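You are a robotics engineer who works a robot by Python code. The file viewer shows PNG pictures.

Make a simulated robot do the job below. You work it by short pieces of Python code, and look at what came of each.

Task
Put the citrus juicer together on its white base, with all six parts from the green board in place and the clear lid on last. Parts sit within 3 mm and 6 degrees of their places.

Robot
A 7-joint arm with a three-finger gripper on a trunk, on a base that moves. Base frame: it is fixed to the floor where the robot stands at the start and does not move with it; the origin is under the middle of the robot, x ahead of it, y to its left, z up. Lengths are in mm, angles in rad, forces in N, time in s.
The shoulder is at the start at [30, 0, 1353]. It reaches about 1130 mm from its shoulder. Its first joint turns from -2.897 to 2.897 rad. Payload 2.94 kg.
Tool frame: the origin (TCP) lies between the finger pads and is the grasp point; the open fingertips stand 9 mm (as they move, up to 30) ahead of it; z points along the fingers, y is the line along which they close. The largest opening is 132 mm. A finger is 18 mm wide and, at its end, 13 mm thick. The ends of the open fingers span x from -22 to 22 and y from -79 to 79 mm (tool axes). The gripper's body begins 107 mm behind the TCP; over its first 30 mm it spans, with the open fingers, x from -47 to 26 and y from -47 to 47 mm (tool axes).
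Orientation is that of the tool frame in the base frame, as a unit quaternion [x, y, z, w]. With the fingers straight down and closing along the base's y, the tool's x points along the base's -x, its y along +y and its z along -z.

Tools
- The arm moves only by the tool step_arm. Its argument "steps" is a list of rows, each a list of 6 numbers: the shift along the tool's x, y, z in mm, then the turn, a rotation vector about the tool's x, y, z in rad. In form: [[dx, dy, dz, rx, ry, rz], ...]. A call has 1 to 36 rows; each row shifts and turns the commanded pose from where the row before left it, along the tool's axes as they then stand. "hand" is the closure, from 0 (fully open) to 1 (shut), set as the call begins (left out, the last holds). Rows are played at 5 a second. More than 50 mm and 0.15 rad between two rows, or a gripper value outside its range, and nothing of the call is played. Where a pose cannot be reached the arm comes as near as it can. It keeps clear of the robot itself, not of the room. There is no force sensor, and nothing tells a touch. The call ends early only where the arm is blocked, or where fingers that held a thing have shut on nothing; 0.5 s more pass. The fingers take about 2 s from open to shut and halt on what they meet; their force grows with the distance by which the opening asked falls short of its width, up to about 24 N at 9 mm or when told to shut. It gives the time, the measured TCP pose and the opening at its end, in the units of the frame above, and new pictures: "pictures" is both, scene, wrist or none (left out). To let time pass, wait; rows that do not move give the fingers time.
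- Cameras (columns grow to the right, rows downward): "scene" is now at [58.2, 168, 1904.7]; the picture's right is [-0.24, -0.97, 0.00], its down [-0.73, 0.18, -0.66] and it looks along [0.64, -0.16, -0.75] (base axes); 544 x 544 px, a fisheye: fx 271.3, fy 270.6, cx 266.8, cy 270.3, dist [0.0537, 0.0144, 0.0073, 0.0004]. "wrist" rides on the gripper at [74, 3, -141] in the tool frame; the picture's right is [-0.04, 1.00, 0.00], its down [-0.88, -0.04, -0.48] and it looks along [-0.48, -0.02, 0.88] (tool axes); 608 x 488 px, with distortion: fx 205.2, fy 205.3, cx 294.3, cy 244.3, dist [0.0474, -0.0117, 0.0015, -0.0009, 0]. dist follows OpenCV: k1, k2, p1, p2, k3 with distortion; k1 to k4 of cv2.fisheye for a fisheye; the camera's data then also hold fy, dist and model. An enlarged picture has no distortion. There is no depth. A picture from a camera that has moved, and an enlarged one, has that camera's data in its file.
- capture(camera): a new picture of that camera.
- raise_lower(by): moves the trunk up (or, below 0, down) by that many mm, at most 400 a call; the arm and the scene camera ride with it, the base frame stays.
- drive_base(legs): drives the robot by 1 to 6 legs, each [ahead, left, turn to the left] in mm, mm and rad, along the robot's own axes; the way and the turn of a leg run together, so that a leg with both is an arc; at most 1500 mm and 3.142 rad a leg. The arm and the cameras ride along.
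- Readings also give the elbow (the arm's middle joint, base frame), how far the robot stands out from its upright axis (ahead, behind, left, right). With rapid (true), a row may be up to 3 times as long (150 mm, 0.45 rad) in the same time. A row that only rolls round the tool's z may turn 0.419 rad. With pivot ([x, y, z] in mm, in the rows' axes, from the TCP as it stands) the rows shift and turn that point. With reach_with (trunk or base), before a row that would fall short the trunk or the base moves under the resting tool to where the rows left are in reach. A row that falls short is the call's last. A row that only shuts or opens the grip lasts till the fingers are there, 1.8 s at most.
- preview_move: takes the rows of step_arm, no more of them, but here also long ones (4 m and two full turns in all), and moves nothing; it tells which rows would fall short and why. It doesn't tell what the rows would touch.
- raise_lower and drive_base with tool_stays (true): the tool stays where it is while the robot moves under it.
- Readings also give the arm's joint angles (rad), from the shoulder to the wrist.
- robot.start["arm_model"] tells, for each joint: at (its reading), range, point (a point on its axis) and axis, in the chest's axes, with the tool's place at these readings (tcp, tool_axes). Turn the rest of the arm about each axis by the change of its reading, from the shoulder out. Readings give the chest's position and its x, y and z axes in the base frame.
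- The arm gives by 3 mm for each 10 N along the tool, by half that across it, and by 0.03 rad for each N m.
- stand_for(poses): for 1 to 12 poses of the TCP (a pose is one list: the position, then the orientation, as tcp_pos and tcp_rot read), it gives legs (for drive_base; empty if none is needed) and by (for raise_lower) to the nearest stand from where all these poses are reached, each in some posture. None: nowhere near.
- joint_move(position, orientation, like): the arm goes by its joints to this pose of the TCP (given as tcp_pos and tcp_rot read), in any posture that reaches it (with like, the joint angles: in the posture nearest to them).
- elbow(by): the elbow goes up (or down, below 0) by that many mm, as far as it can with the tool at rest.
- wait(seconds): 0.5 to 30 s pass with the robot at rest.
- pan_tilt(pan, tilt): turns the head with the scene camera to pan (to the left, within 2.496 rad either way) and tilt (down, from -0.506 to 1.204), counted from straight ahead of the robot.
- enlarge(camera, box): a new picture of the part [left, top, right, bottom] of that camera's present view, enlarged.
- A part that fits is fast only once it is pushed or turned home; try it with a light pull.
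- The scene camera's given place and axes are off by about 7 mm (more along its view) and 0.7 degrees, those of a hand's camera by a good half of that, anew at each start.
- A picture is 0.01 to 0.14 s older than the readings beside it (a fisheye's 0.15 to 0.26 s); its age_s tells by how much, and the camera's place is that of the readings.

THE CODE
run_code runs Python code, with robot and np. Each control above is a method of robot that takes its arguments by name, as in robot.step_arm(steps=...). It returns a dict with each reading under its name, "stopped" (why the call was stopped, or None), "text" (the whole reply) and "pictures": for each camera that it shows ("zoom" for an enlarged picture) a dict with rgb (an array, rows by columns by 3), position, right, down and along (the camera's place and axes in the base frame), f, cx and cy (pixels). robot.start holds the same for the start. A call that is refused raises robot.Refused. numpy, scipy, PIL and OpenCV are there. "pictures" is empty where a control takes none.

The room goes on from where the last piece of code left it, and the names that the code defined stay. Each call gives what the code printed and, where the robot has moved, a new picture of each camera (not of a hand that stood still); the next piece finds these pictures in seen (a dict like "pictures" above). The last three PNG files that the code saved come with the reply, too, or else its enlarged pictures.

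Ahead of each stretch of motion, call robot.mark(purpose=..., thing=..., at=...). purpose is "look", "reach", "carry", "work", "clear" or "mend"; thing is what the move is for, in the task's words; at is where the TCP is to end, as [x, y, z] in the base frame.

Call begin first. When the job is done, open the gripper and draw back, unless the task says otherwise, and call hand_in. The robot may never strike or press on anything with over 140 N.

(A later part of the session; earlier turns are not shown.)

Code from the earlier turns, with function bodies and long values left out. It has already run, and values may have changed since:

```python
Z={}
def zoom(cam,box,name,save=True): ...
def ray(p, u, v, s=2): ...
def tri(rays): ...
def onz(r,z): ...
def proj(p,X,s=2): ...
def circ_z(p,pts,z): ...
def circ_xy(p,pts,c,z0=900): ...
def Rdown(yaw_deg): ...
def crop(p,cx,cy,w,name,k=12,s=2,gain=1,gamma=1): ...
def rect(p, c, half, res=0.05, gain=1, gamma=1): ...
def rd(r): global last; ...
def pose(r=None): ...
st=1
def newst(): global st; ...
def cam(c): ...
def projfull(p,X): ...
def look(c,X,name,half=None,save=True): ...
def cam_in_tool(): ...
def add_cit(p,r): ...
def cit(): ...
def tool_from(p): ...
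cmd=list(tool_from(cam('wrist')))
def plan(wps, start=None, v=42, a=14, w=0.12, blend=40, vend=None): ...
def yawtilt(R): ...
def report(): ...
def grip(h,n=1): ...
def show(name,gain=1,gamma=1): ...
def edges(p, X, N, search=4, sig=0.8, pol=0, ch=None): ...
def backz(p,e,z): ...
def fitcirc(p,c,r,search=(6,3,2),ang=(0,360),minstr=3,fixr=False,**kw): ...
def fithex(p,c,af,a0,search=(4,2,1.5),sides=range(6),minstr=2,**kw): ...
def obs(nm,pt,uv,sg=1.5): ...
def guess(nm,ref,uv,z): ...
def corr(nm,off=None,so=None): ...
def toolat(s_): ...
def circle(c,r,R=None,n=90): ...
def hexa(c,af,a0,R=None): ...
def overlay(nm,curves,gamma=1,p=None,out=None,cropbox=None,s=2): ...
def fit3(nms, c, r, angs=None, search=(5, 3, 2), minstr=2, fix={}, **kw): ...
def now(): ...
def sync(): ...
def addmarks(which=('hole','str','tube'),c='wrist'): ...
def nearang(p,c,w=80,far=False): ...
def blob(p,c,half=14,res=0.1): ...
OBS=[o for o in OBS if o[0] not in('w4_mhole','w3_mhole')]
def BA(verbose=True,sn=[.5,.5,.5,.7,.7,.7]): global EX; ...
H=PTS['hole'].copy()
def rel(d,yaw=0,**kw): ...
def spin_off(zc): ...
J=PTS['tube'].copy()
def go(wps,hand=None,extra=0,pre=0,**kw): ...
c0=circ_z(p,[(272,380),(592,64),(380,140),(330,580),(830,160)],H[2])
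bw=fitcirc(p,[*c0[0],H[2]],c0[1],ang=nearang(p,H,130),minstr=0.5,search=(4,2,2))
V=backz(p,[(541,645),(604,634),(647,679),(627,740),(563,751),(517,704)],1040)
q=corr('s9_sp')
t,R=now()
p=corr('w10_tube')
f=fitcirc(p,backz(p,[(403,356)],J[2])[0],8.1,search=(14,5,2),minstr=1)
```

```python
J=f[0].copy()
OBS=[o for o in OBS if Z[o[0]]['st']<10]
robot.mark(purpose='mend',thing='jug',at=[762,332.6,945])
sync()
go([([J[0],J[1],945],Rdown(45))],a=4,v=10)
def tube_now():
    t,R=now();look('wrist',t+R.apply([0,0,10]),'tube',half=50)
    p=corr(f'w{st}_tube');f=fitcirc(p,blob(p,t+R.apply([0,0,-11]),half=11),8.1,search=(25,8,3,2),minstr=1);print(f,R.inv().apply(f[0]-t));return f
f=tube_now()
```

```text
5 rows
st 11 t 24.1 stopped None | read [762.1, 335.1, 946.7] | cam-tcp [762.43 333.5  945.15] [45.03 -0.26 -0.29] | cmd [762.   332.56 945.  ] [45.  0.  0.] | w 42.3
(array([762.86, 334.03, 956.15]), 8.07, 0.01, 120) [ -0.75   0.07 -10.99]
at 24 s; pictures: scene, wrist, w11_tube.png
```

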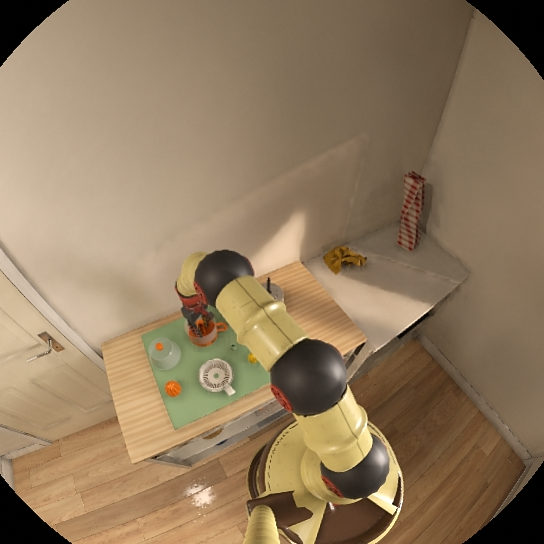

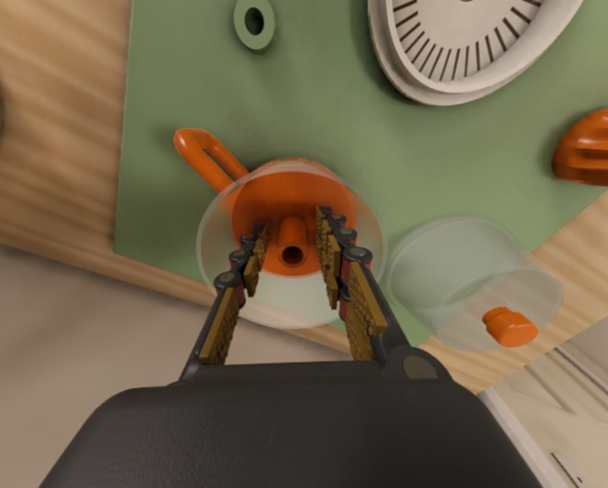

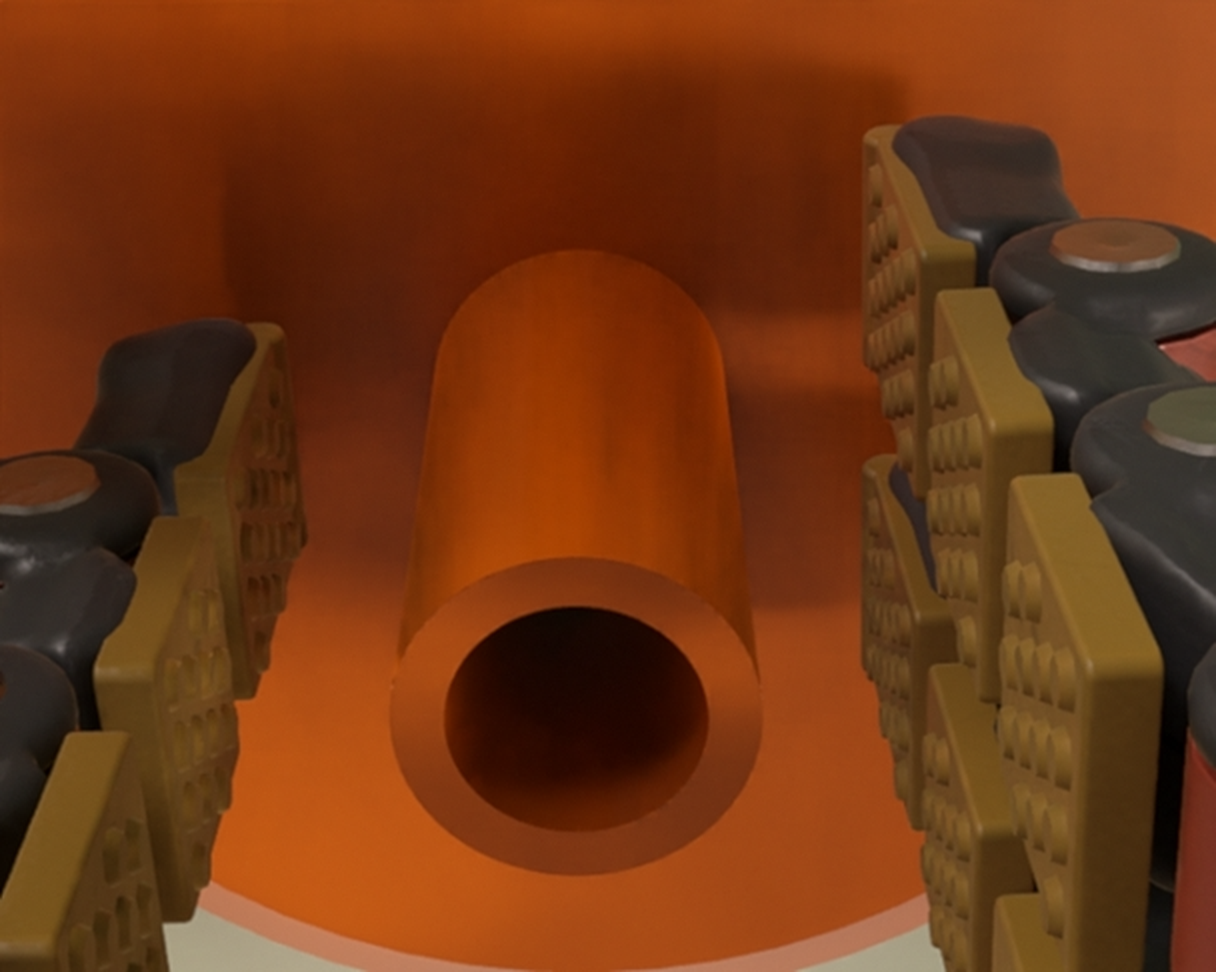

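```python
robot.mark(purpose='reach',thing='jug',at=[762.4,333.5,945])
grip(1.0)
f=tube_now()
t,R=now();look('wrist',t+R.apply([0,0,20]),'jug',half=125,save=False);look('wrist',[698,505,915],'lid',half=110,save=False);look('wrist',[674,221,899],'holder',save=False)
ST_JUG=st
if 19<last['gripper_width']<24:
    robot.mark(purpose='carry',thing='jug',at=[871,27,994])
    go([([cmd[0][0],cmd[0][1],1060],Rdown(45)),([800,230,1140],Rdown(35)),([871,26.8,1130],Rdown(15))],blend=50,a=9,v=34,vend=7)
    f=tube_now()
    t,R=now();look('wrist',t+R.apply([0,0,20]),'jug',half=125);look('scene',H+[0,0,70],'jug',half=42)
```

```text
st 12 t 25.3 stopped None | read [762.0, 335.3, 946.7] | cam-tcp [760.76 334.41 946.75] [44.97 -0.08 -0.04] | cmd [762.   332.56 945.  ] [45.  0.  0.] | w 22.4
(array([760.74, 335.15, 957.75]), 8.06, 0.01, 120) [ -0.53   0.53 -11.  ]
18 rows
st 13 t 29.7 stopped None | read [870.5, 27.5, 1129.5] | cam-tcp [ 870.2    27.93 1130.05] [14.79  0.1  -0.35] | cmd [ 871.    26.8 1130. ] [15.  0.  0.] | w 22.4
(array([ 870.58,   28.55, 1141.05]), 8.05, 0.02, 113) [ -0.53   0.57 -11.  ]
at 30 s; pictures: scene, wrist, w13_tube.png, w13_jug.png, s13_jug.png
```

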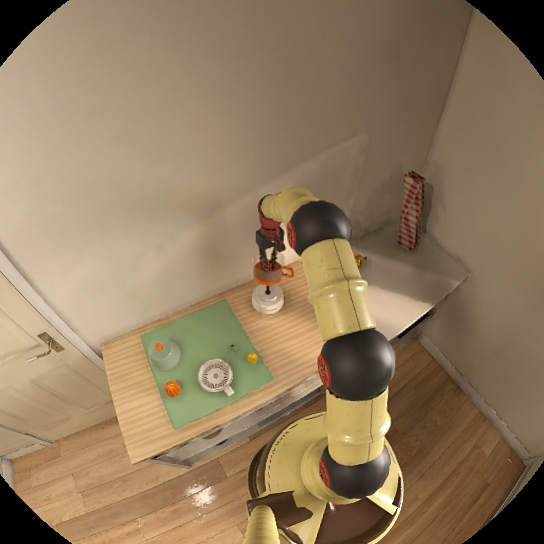

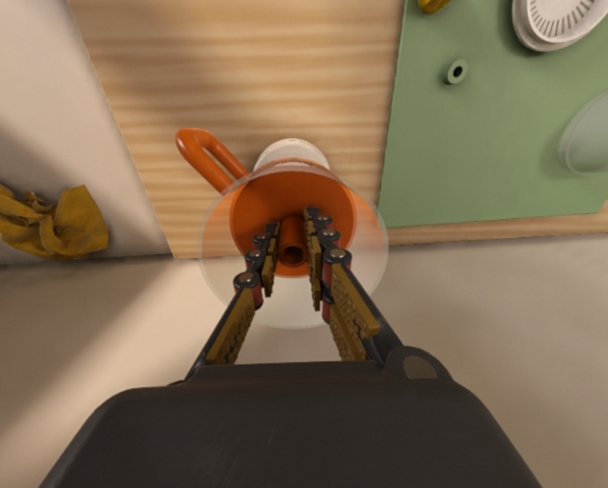

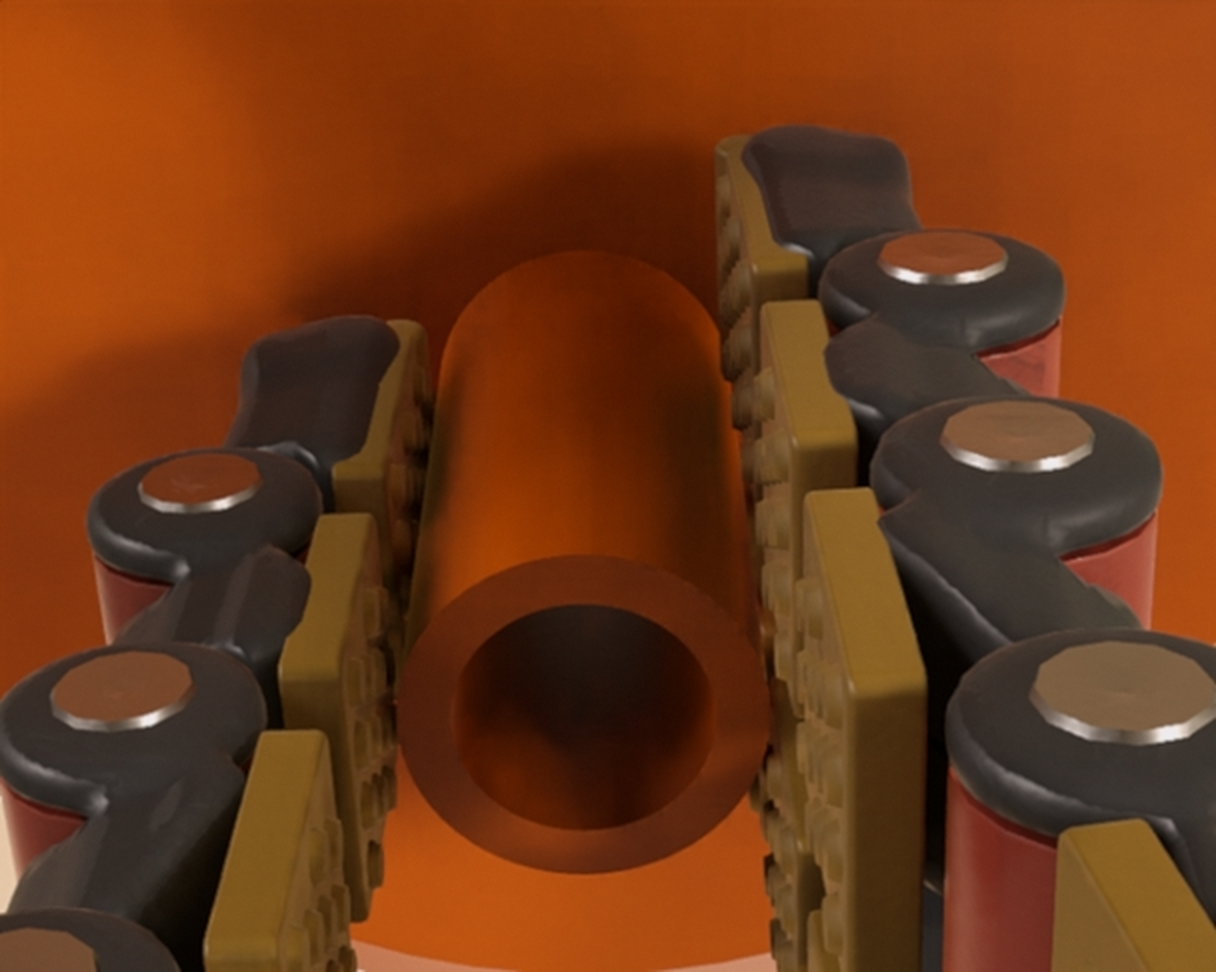

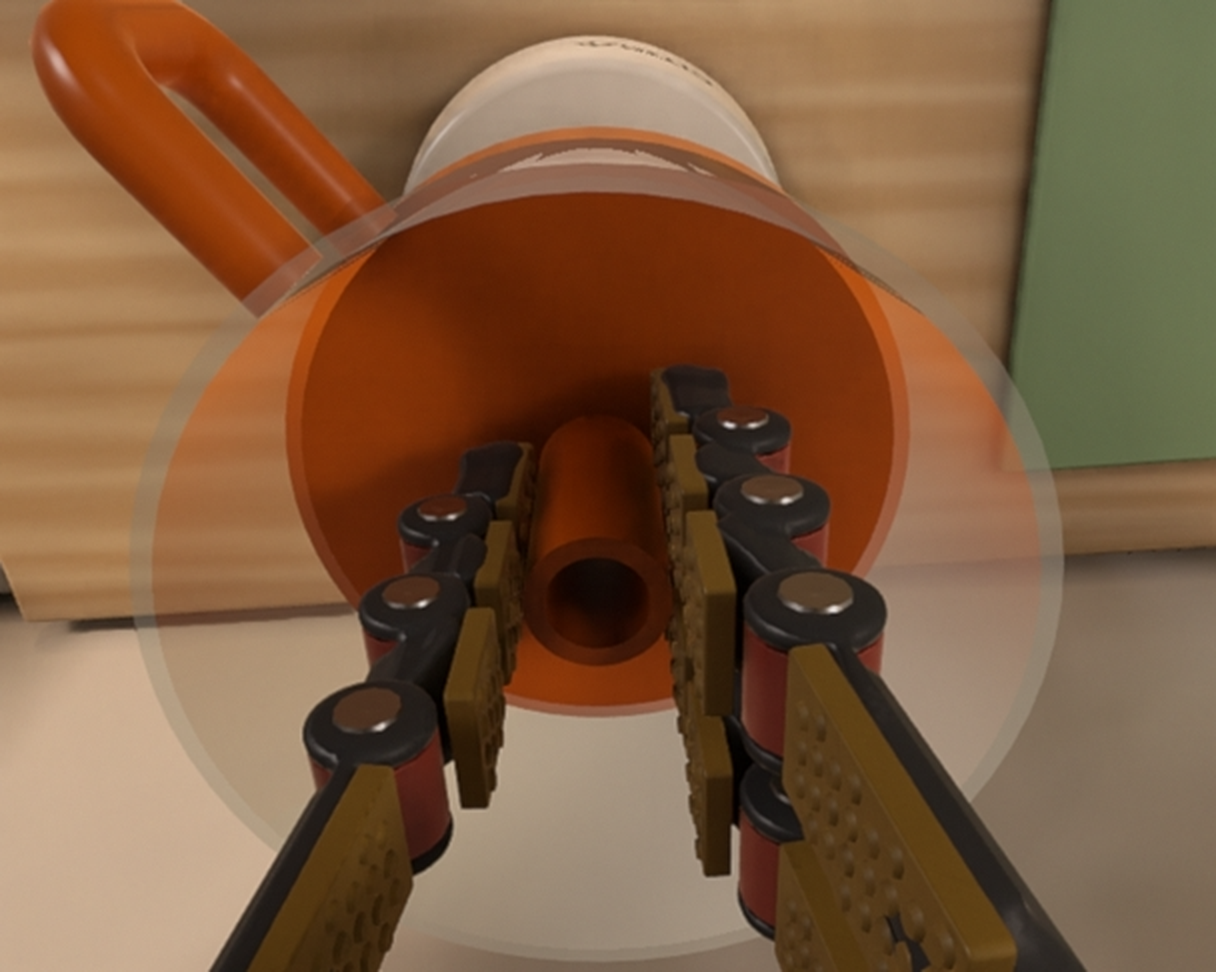

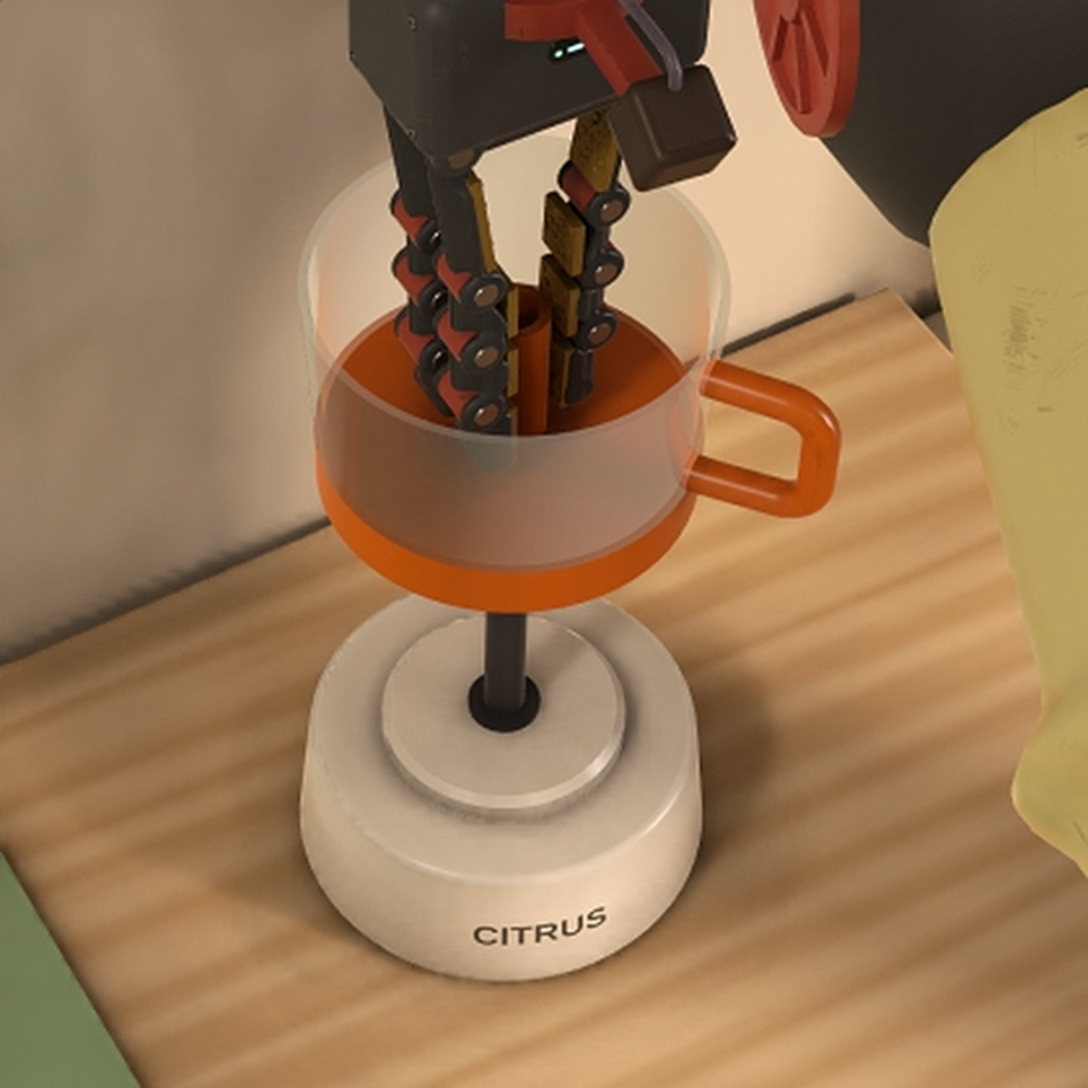

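```python
ZB,RB=882.3,71.78
def basew(nm,w=55):
    p=corr(nm);t,R=tool_from(Z[nm])
    return fitcirc(p,[871.3,26.9,ZB],RB,ang=nearang(p,H,w),fixr=True,search=(8,4,2),minstr=2)
def holderw(nm):
    p=corr(nm);return fitcirc(p,blob(p,[674,221.5,898.5]),6.3)
def bosss(nm):
    q=corr(nm);return fitcirc(q,[871.3,26.7,H[2]],39,ang=nearang(q,H,130),minstr=0.7,search=(2,2))
def bases(nm):
    q=corr(nm);return fitcirc(q,[871.3,26.9,ZB],RB,ang=nearang(q,H,75),fixr=True,minstr=2,search=(3,2))
print('st9 base',basew('w9_base2'),'st7',basew('w7_baseall'))
p=corr('w9_sp');print('st9 boss',fitcirc(p,[870.8,27,H[2]],38.9,ang=nearang(p,H,130),minstr=0.5,search=(3,2,2)),'collar',fitcirc(p,[870.8,27,H[2]+1.5],12.4,ang=nearang(p,H,130),search=(4,2,2)))
V=backz(p,[(541,645),(604,634),(647,679),(627,740),(563,751),(517,704)],1040);print('hex',((np.degrees(np.arctan2(*(V-V.mean(0))[:,1::-1].T))+30)%60-30))
print('s9',bosss('s9_sp'),bases('s9_sp'))
look('wrist',H+[-45,-12,-40],'base',save=False);look('wrist',[674,221,899],'holder',save=False)
print('now base w',basew('w13_base'),holderw('w13_holder'));print('now s',bosss('s13_jug'),bases('s13_jug'))
t,R=now()
def jugfit(nw,ns,t):
    p=corr(nw);out=[]
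    for dz,r,an,sr in[(-41,60.6,'far',(4,2)),(-59.5,60.8,'near',(4,2)),(23.5,65.2,'far',(5,2))]:
        a=nearang(p,t,100,True) if an=='far' else nearang(p,t,40)
        f=fitcirc(p,[t[0]+.4,t[1]+.6,t[2]+dz],r,ang=a,search=sr,minstr=1,fixr=an=='near');print('w',dz,f);out.append(circle(f[0],f[1]))
    if ns:
        q=corr(ns)
        for dz in(-60.5,-59.5,-58.5):
            f=fitcirc(q,[t[0]+.4,t[1]+.6,t[2]+dz],60.8,ang=nearang(q,t,70),search=(5,2),minstr=3);print('s',dz,f)
    return out
print('on board');t12,R12=tool_from(Z['w12_jug']);print(t12,yawtilt(R12));jugfit('w12_jug',None,t12)
print('now',t);cv=jugfit('w13_jug','s13_jug',t);overlay('w13_jug',cv)
```

```text
st9 base (array([871.21,  26.94, 882.3 ]), 71.78, 0.02, 120) st7 (array([871.86,  27.02, 882.3 ]), 71.78, 0.03, 98)
st9 boss (array([871.06,  26.93, 944.49]), 38.8, 0.03, 116) collar (array([871.24,  27.  , 945.99]), 12.44, 0.03, 95)
hex [-2.18 -0.24  1.28 -0.99  0.27 -1.07]
s9 (array([871.51,  26.73, 944.49]), 39.04, 0.07, 93) (array([871.32,  26.73, 882.3 ]), 71.78, 0.08, 120)
now base w (array([870.78,  27.7 , 882.3 ]), 71.78, 0.02, 120) (array([673.46, 222.14, 898.5 ]), 6.28, 0.01, 120)
now s (array([871.55,  26.92, 944.49]), 38.91, 0.06, 95) (array([871.56,  26.89, 882.3 ]), 71.78, 0.11, 120)
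on board
[760.8  334.39 946.71] [44.98 -0.1  -0.05]
w -41 (array([761.22, 335.24, 905.71]), 60.86, 0.04, 90)
w -59.5 (array([761.26, 335.28, 887.21]), 60.8, 0.03, 120)
w 23.5 (array([760.43, 334.68, 970.21]), 63.98, 0.04, 104)
now [ 870.2    27.93 1130.05]
w -41 (array([ 870.72,   28.86, 1089.05]), 60.82, 0.04, 97)
w -59.5 (array([ 870.93,   28.78, 1070.55]), 60.8, 0.03, 116)
w 23.5 (array([ 869.82,   28.48, 1153.55]), 64.0, 0.04, 98)
s -60.5 (array([ 872.03,   27.42, 1069.55]), 60.92, 0.05, 120)
s -59.5 (array([ 871.19,   27.66, 1070.55]), 60.85, 0.04, 120)
s -58.5 (array([ 870.35,   27.88, 1071.55]), 60.78, 0.04, 120)
at 30 s; pictures: w13_jug_o.png
```

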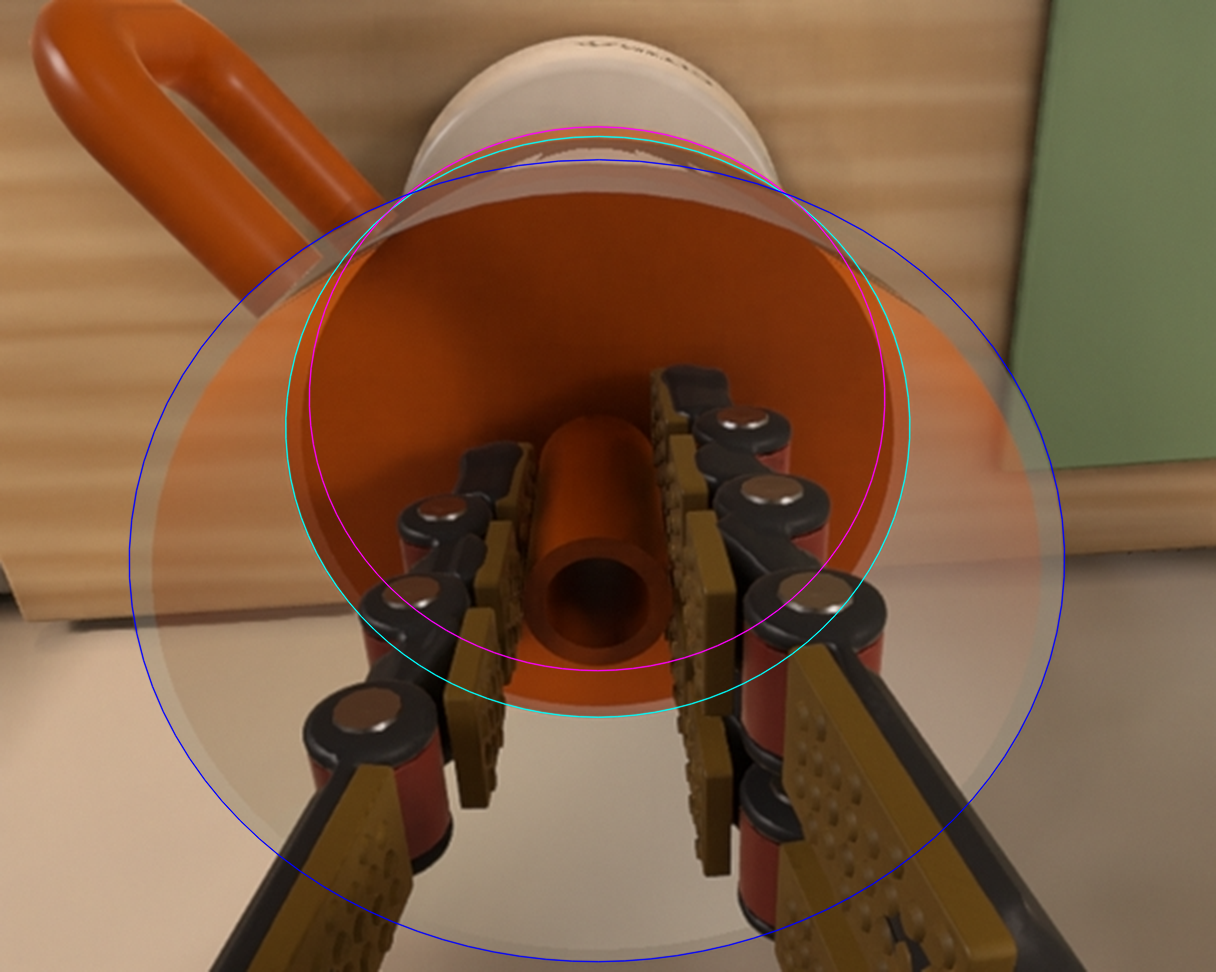

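```python
c0=cmd[0].copy();R0=cmd[1]
go([(c0+[-0.2,-1.1,-10],R0),(c0+[-0.3,-1.2,-49],R0)],a=6,v=16,blend=4,vend=4)
def jugcheck():
    t,R=now();look('wrist',t+R.apply([0,0,20]),'jug',half=125,save=False);look('scene',H+[0,0,50],'jug',half=42);look('wrist',H+[-45,-12,-40],'base',save=False)
    bw=basew(f'w{st}_base',45);bs=bases(f's{st}_jug');print(bw,bs)
    jugfit(f'w{st}_jug',f's{st}_jug',t)
jugcheck()
```

```text
7 rows
st 14 t 31.5 stopped None | read [870.4, 26.6, 1081.3] | cam-tcp [ 870.15   26.9  1080.03] [14.76 -0.03 -0.44] | cmd [ 870.7   25.6 1081. ] [15.  0.  0.] | w 22.4
(array([871.34,  27.72, 882.3 ]), 71.78, 0.02, 120) (array([871.94,  26.92, 882.3 ]), 71.78, 0.11, 120)
w -41 (array([ 870.81,   27.93, 1039.03]), 60.8, 0.05, 92)
w -59.5 (array([ 870.99,   27.91, 1020.53]), 60.8, 0.03, 117)
w 23.5 (array([ 869.82,   27.49, 1103.53]), 63.94, 0.06, 100)
s -60.5 (array([ 874.14,   26.32, 1019.53]), 61.06, 0.04, 120)
s -59.5 (array([ 873.34,   26.54, 1020.53]), 60.99, 0.04, 120)
s -58.5 (array([ 872.54,   26.76, 1021.53]), 60.92, 0.04, 120)
at 31 s; pictures: scene, wrist, s14_jug.png
```

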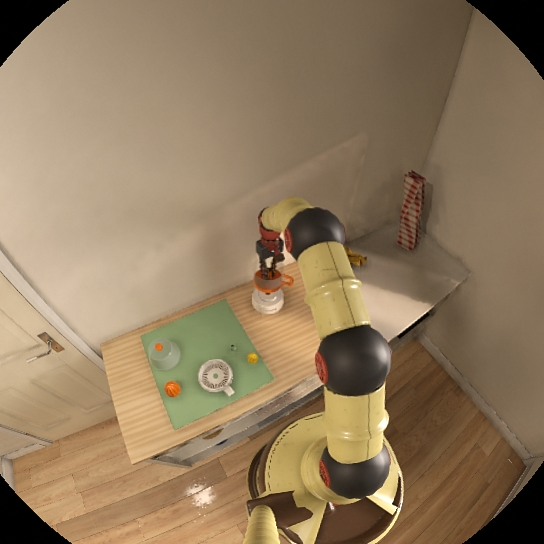

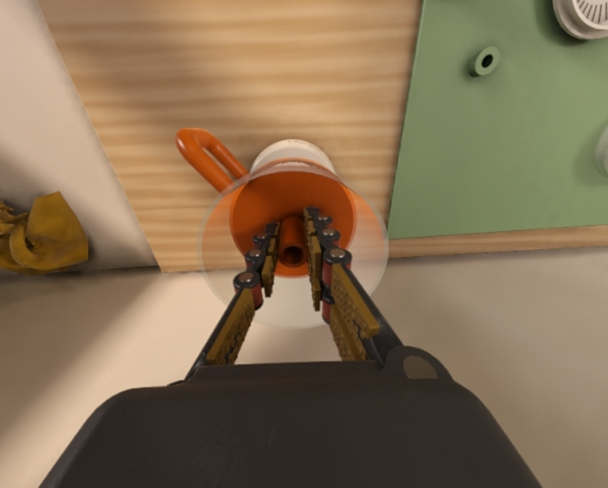

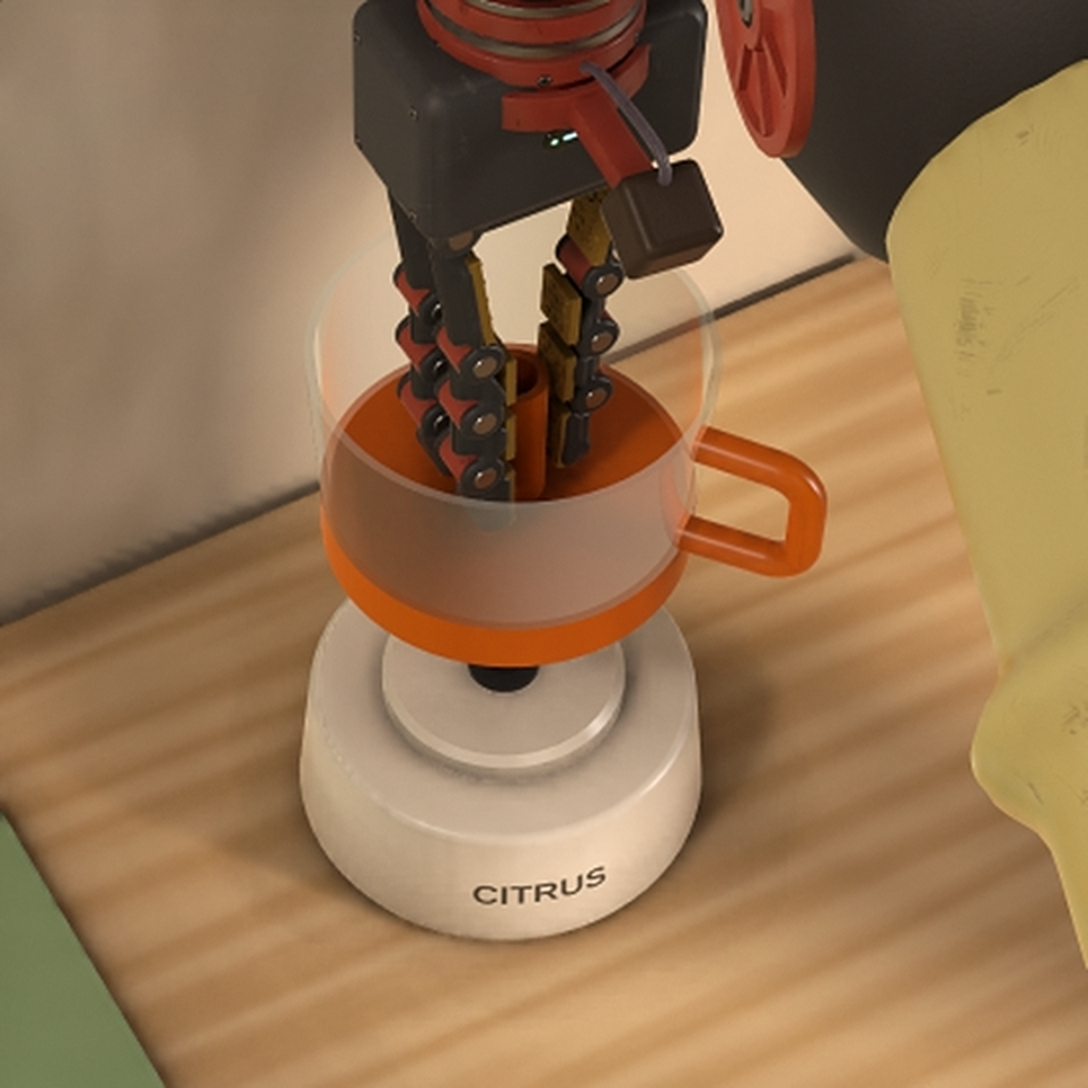

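```python
print('boss foot',circ_xy(corr('w2_base'),[(300,292),(560,352),(700,450),(772,610),(135,342)],H,935))
z0=last['tcp_pos'][2]
rel([0.2,-0.1,-18],a=4,v=7)
zz=(last['tcp_pos'][2]+now()[0][2])/2
tube_now()
if zz<cmd[0][2]+2:
    rel([0,0,-52],a=5,v=13,vend=4)
    t,R=now();look('wrist',t+R.apply([0,0,0]),'tube',half=50);jugcheck()
```

```text
boss foot (array([933.56,  41.47]), np.float64(0.47))
5 rows
st 15 t 32.8 stopped None | read [870.1, 26.2, 1062.3] | cam-tcp [ 870.36   26.37 1062.66] [14.72 -0.   -0.41] | cmd [ 870.9   25.5 1063. ] [15.  0.  0.] | w 22.4
(array([ 870.69,   26.98, 1073.66]), 8.04, 0.02, 120) [ -0.49   0.59 -11.  ]
7 rows
st 16 t 34.7 stopped None | read [870.1, 27.6, 1012.8] | cam-tcp [ 870.88   25.77 1010.47] [14.69 -0.07 -0.34] | cmd [ 870.9   25.5 1011. ] [15.  0.  0.] | w 22.4
(array([872.27,  25.89, 882.3 ]), 71.78, 0.02, 120) (array([872.02,  26.92, 882.3 ]), 71.78, 0.11, 120)
w -41 (array([871.61,  26.6 , 969.47]), 60.78, 0.03, 94)
w -59.5 (array([871.73,  26.5 , 950.97]), 60.8, 0.04, 112)
w 23.5 (array([ 870.54,   26.24, 1033.97]), 63.89, 0.06, 97)
s -60.5 (array([873.89,  26.96, 949.97]), 61.08, 0.03, 120)
s -59.5 (array([873.15,  27.16, 950.97]), 61.02, 0.03, 120)
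s -58.5 (array([872.41,  27.37, 951.97]), 60.95, 0.04, 120)
at 35 s; pictures: scene, wrist, w15_tube.png, w16_tube.png, s16_jug.png
```

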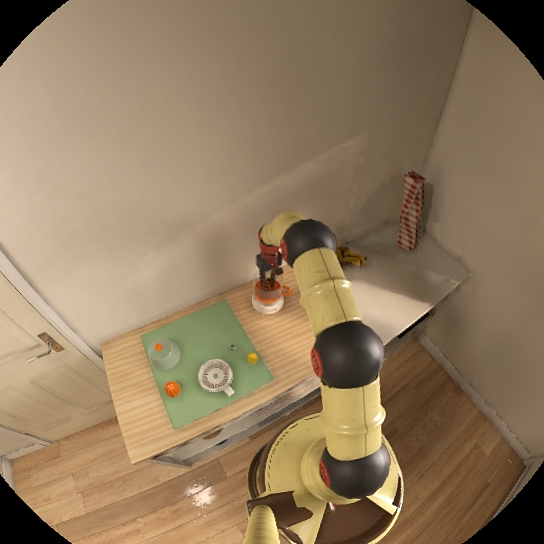

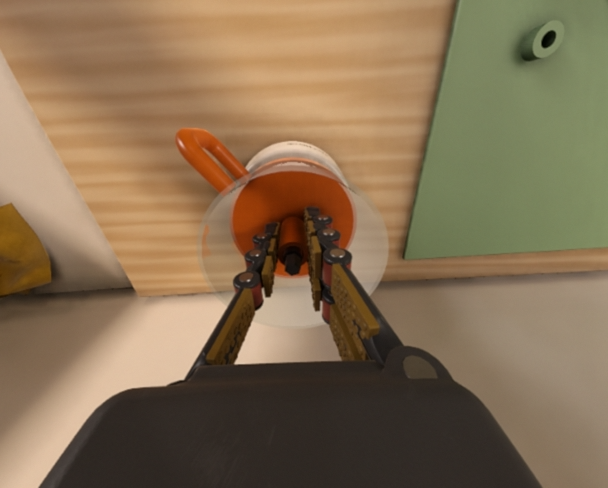

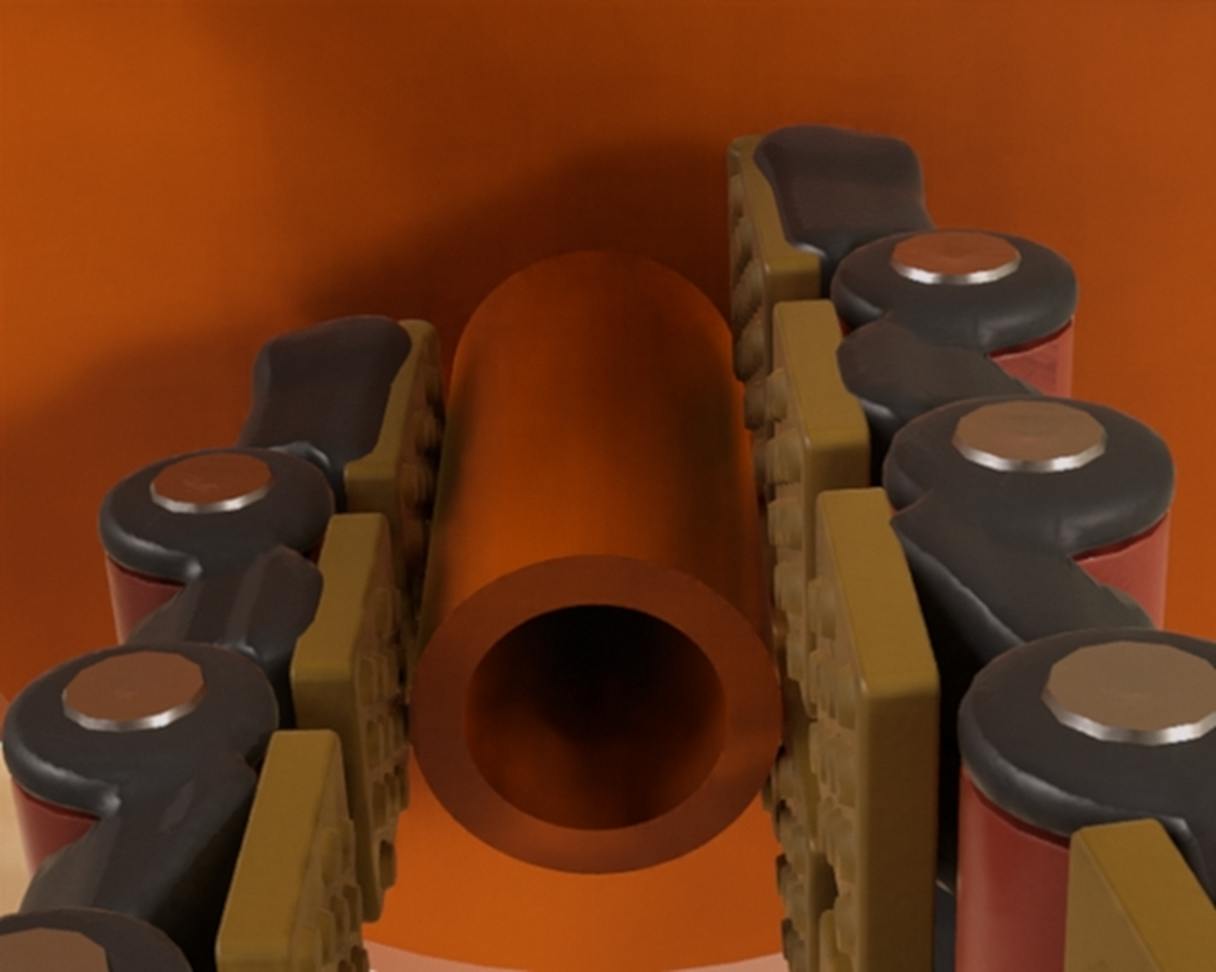

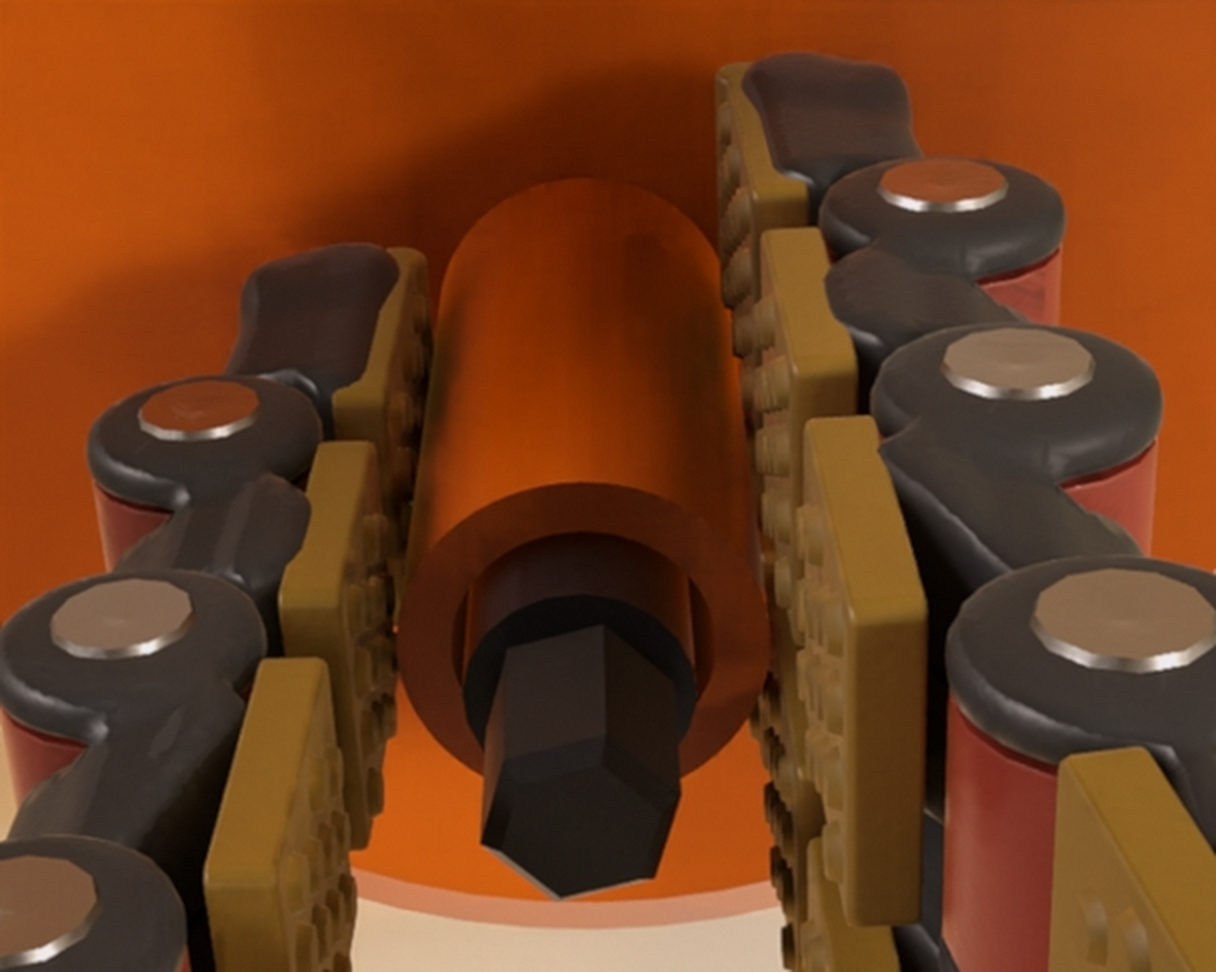

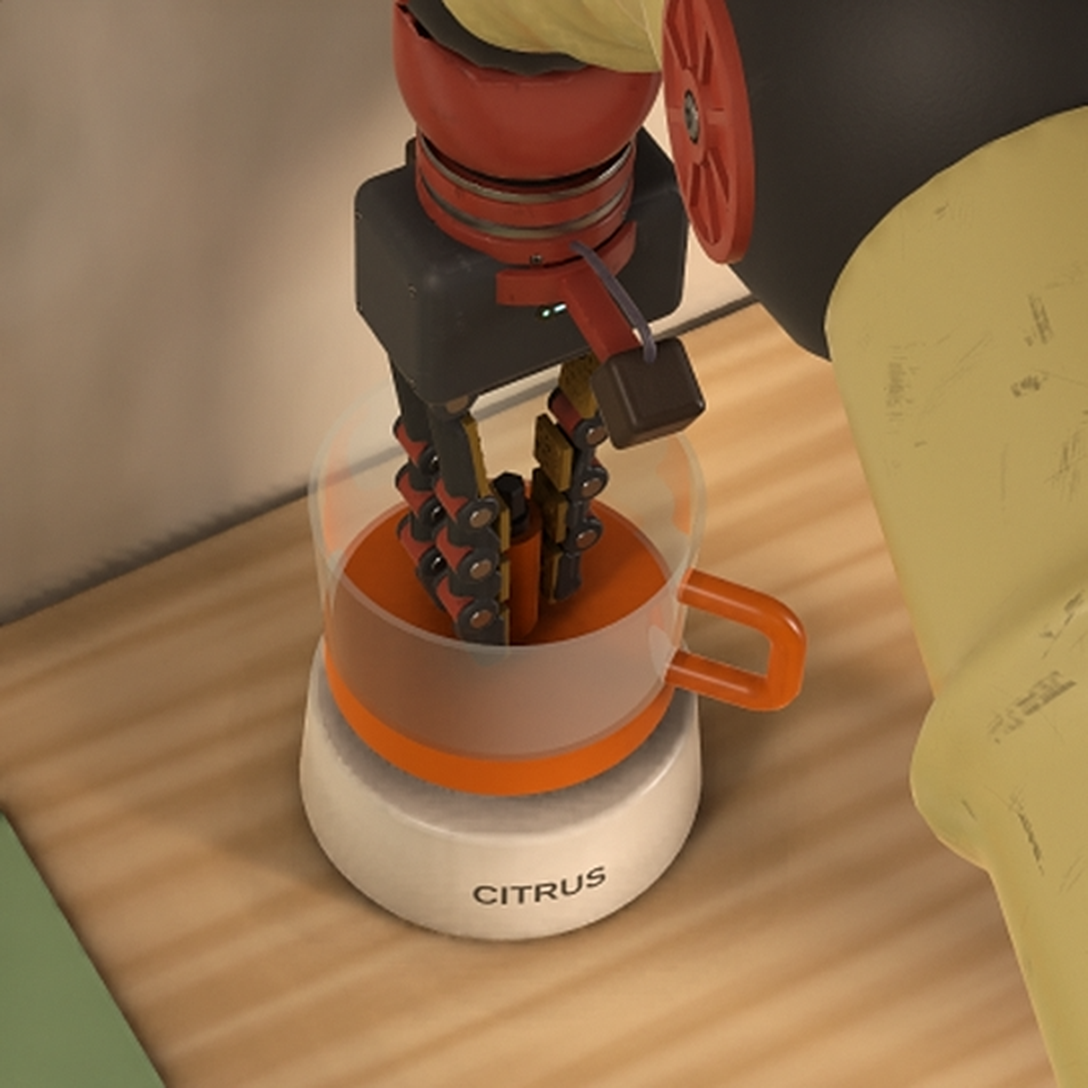

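```python
rel([0.3,-0.3,-21.5],a=4,v=7,vend=2)
t,R=now();look('wrist',t+R.apply([0,0,-10]),'tube',half=50);jugcheck()
```

```text
6 rows
st 17 t 36.1 stopped None | read [870.8, 26.4, 994.7] | cam-tcp [870.89  26.27 994.94] [14.75 -0.19 -0.38] | cmd [871.2  25.2 989.5] [15.  0.  0.] | w 22.4
(array([871.25,  27.06, 882.3 ]), 71.78, 0.03, 120) (array([871.72,  26.77, 882.3 ]), 71.78, 0.1, 120)
w -41 (array([871.88,  26.97, 953.94]), 60.77, 0.04, 87)
w -59.5 (array([871.88,  26.88, 935.44]), 60.8, 0.02, 113)
w 23.5 (array([ 870.67,   26.77, 1018.44]), 63.91, 0.03, 94)
s -60.5 (array([872.47,  26.75, 934.44]), 60.75, 0.03, 120)
s -59.5 (array([871.76,  26.95, 935.44]), 60.69, 0.04, 120)
s -58.5 (array([871.03,  27.14, 936.44]), 60.64, 0.03, 120)
at 36 s; pictures: scene, wrist, w17_tube.png, s17_jug.png
```

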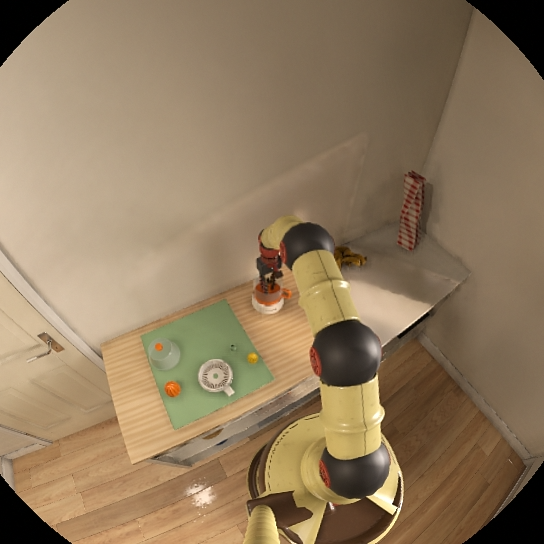

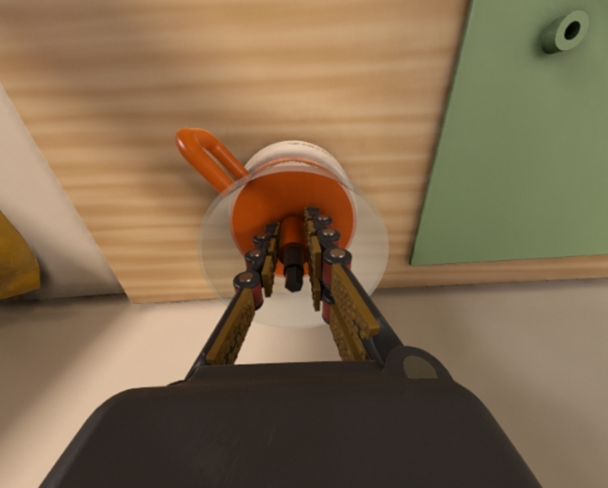

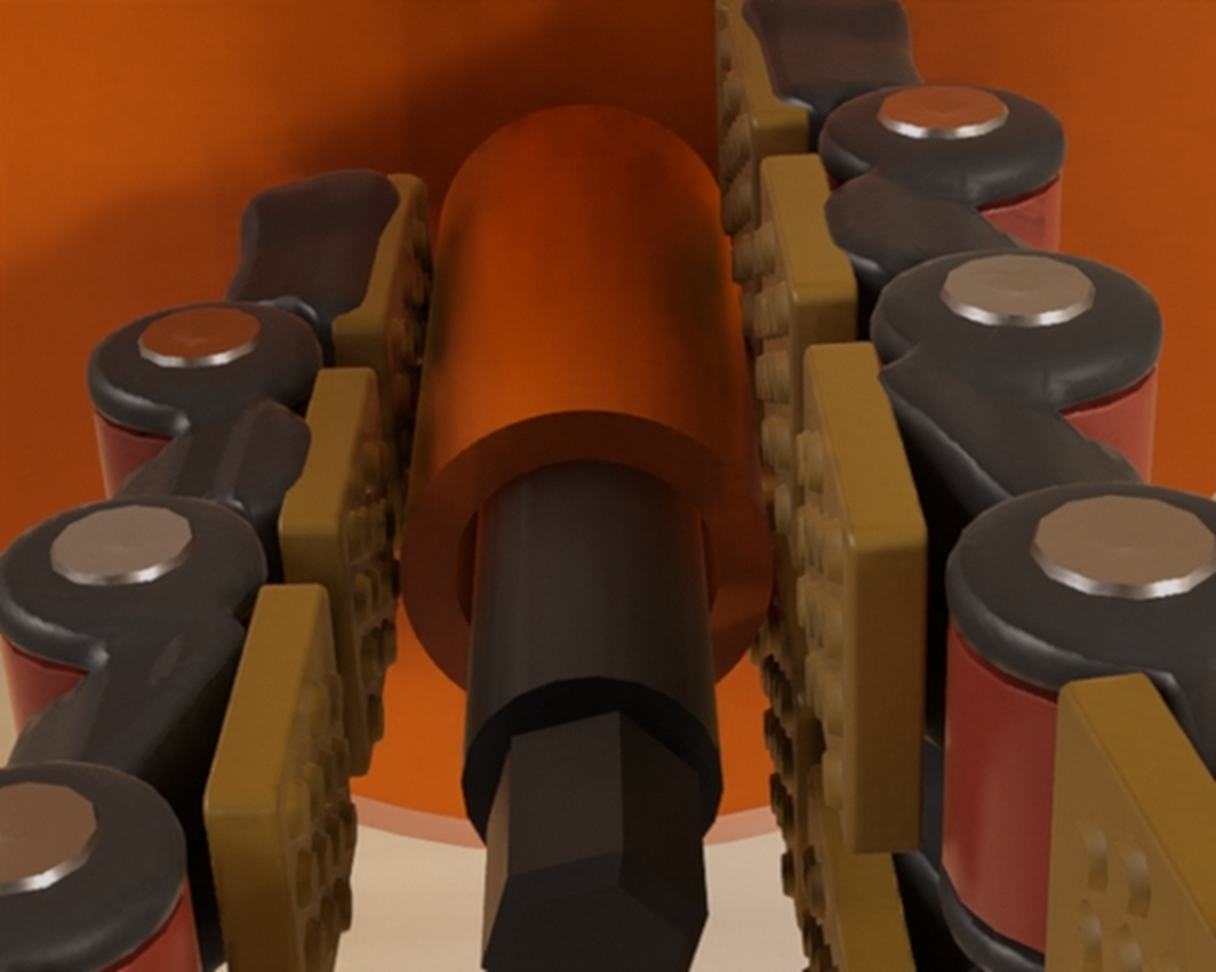

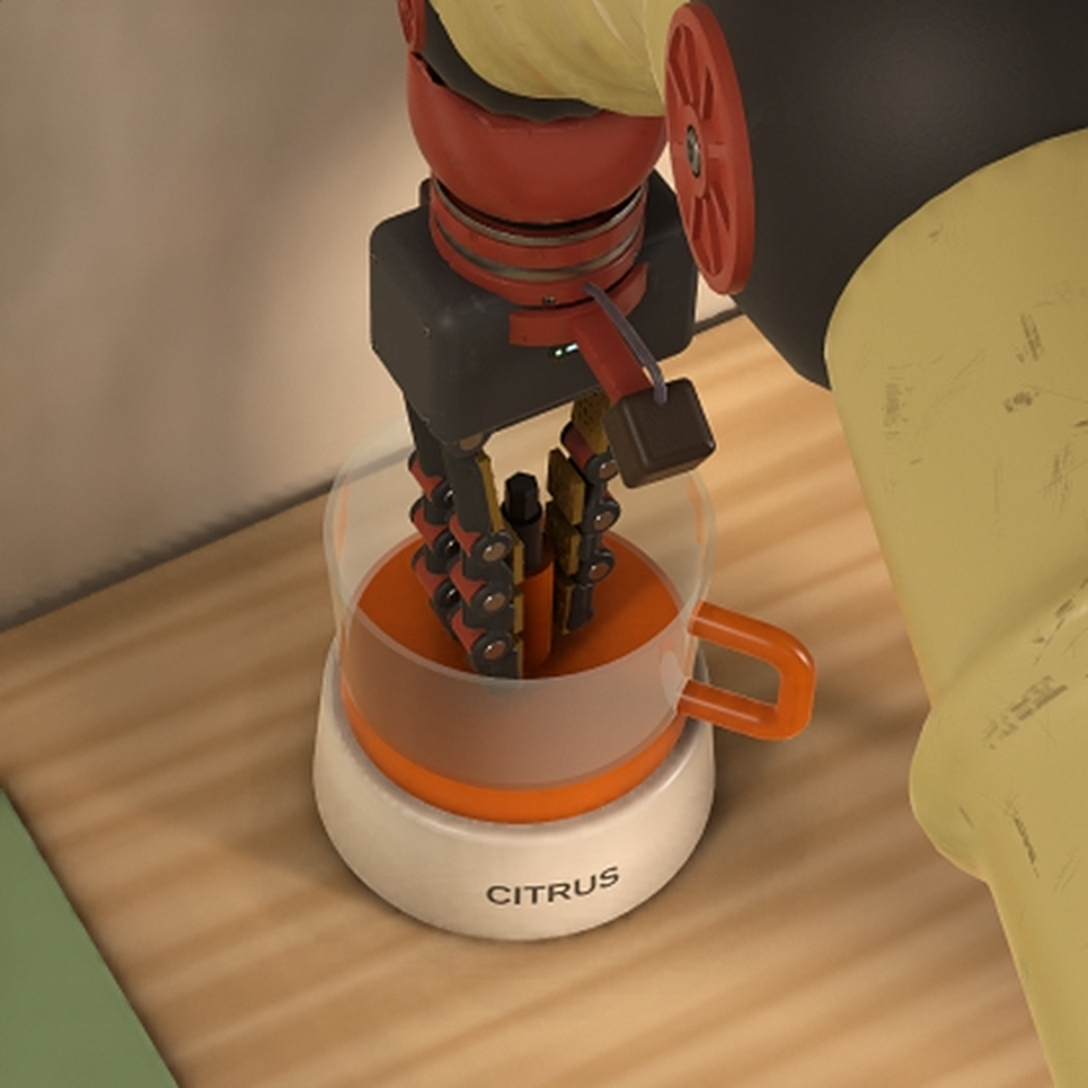

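```python
print(fit3(['w2_base','w3_mhole','w4_mhole','w_base'],[H[0],H[1],934.5],42,['near']*4,search=(6,3,2),minstr=0.7,fix={0:H[0],1:H[1]}))
print(fit3(['w2_base','w3_mhole','w4_mhole','w_base'],[H[0],H[1],941.5],42,['near']*4,search=(4,3,2),minstr=0.7,fix={0:H[0],1:H[1]}))
overlay('w3_mhole',[circle([H[0],H[1],935.4],42),circle([H[0],H[1],941.5],42),circle(H,39)])
show('s1_str');show('s2_str')
```

```text
(array([871.84,  26.83, 934.33,  41.85]), 0.054, [85, 89, 94, 48])
(array([871.84,  26.83, 941.38,  41.93]), 0.035, [99, 98, 98, 85])
at 36 s; pictures: w3_mhole_o.png, s1_str_v.png, s2_str_v.png
```

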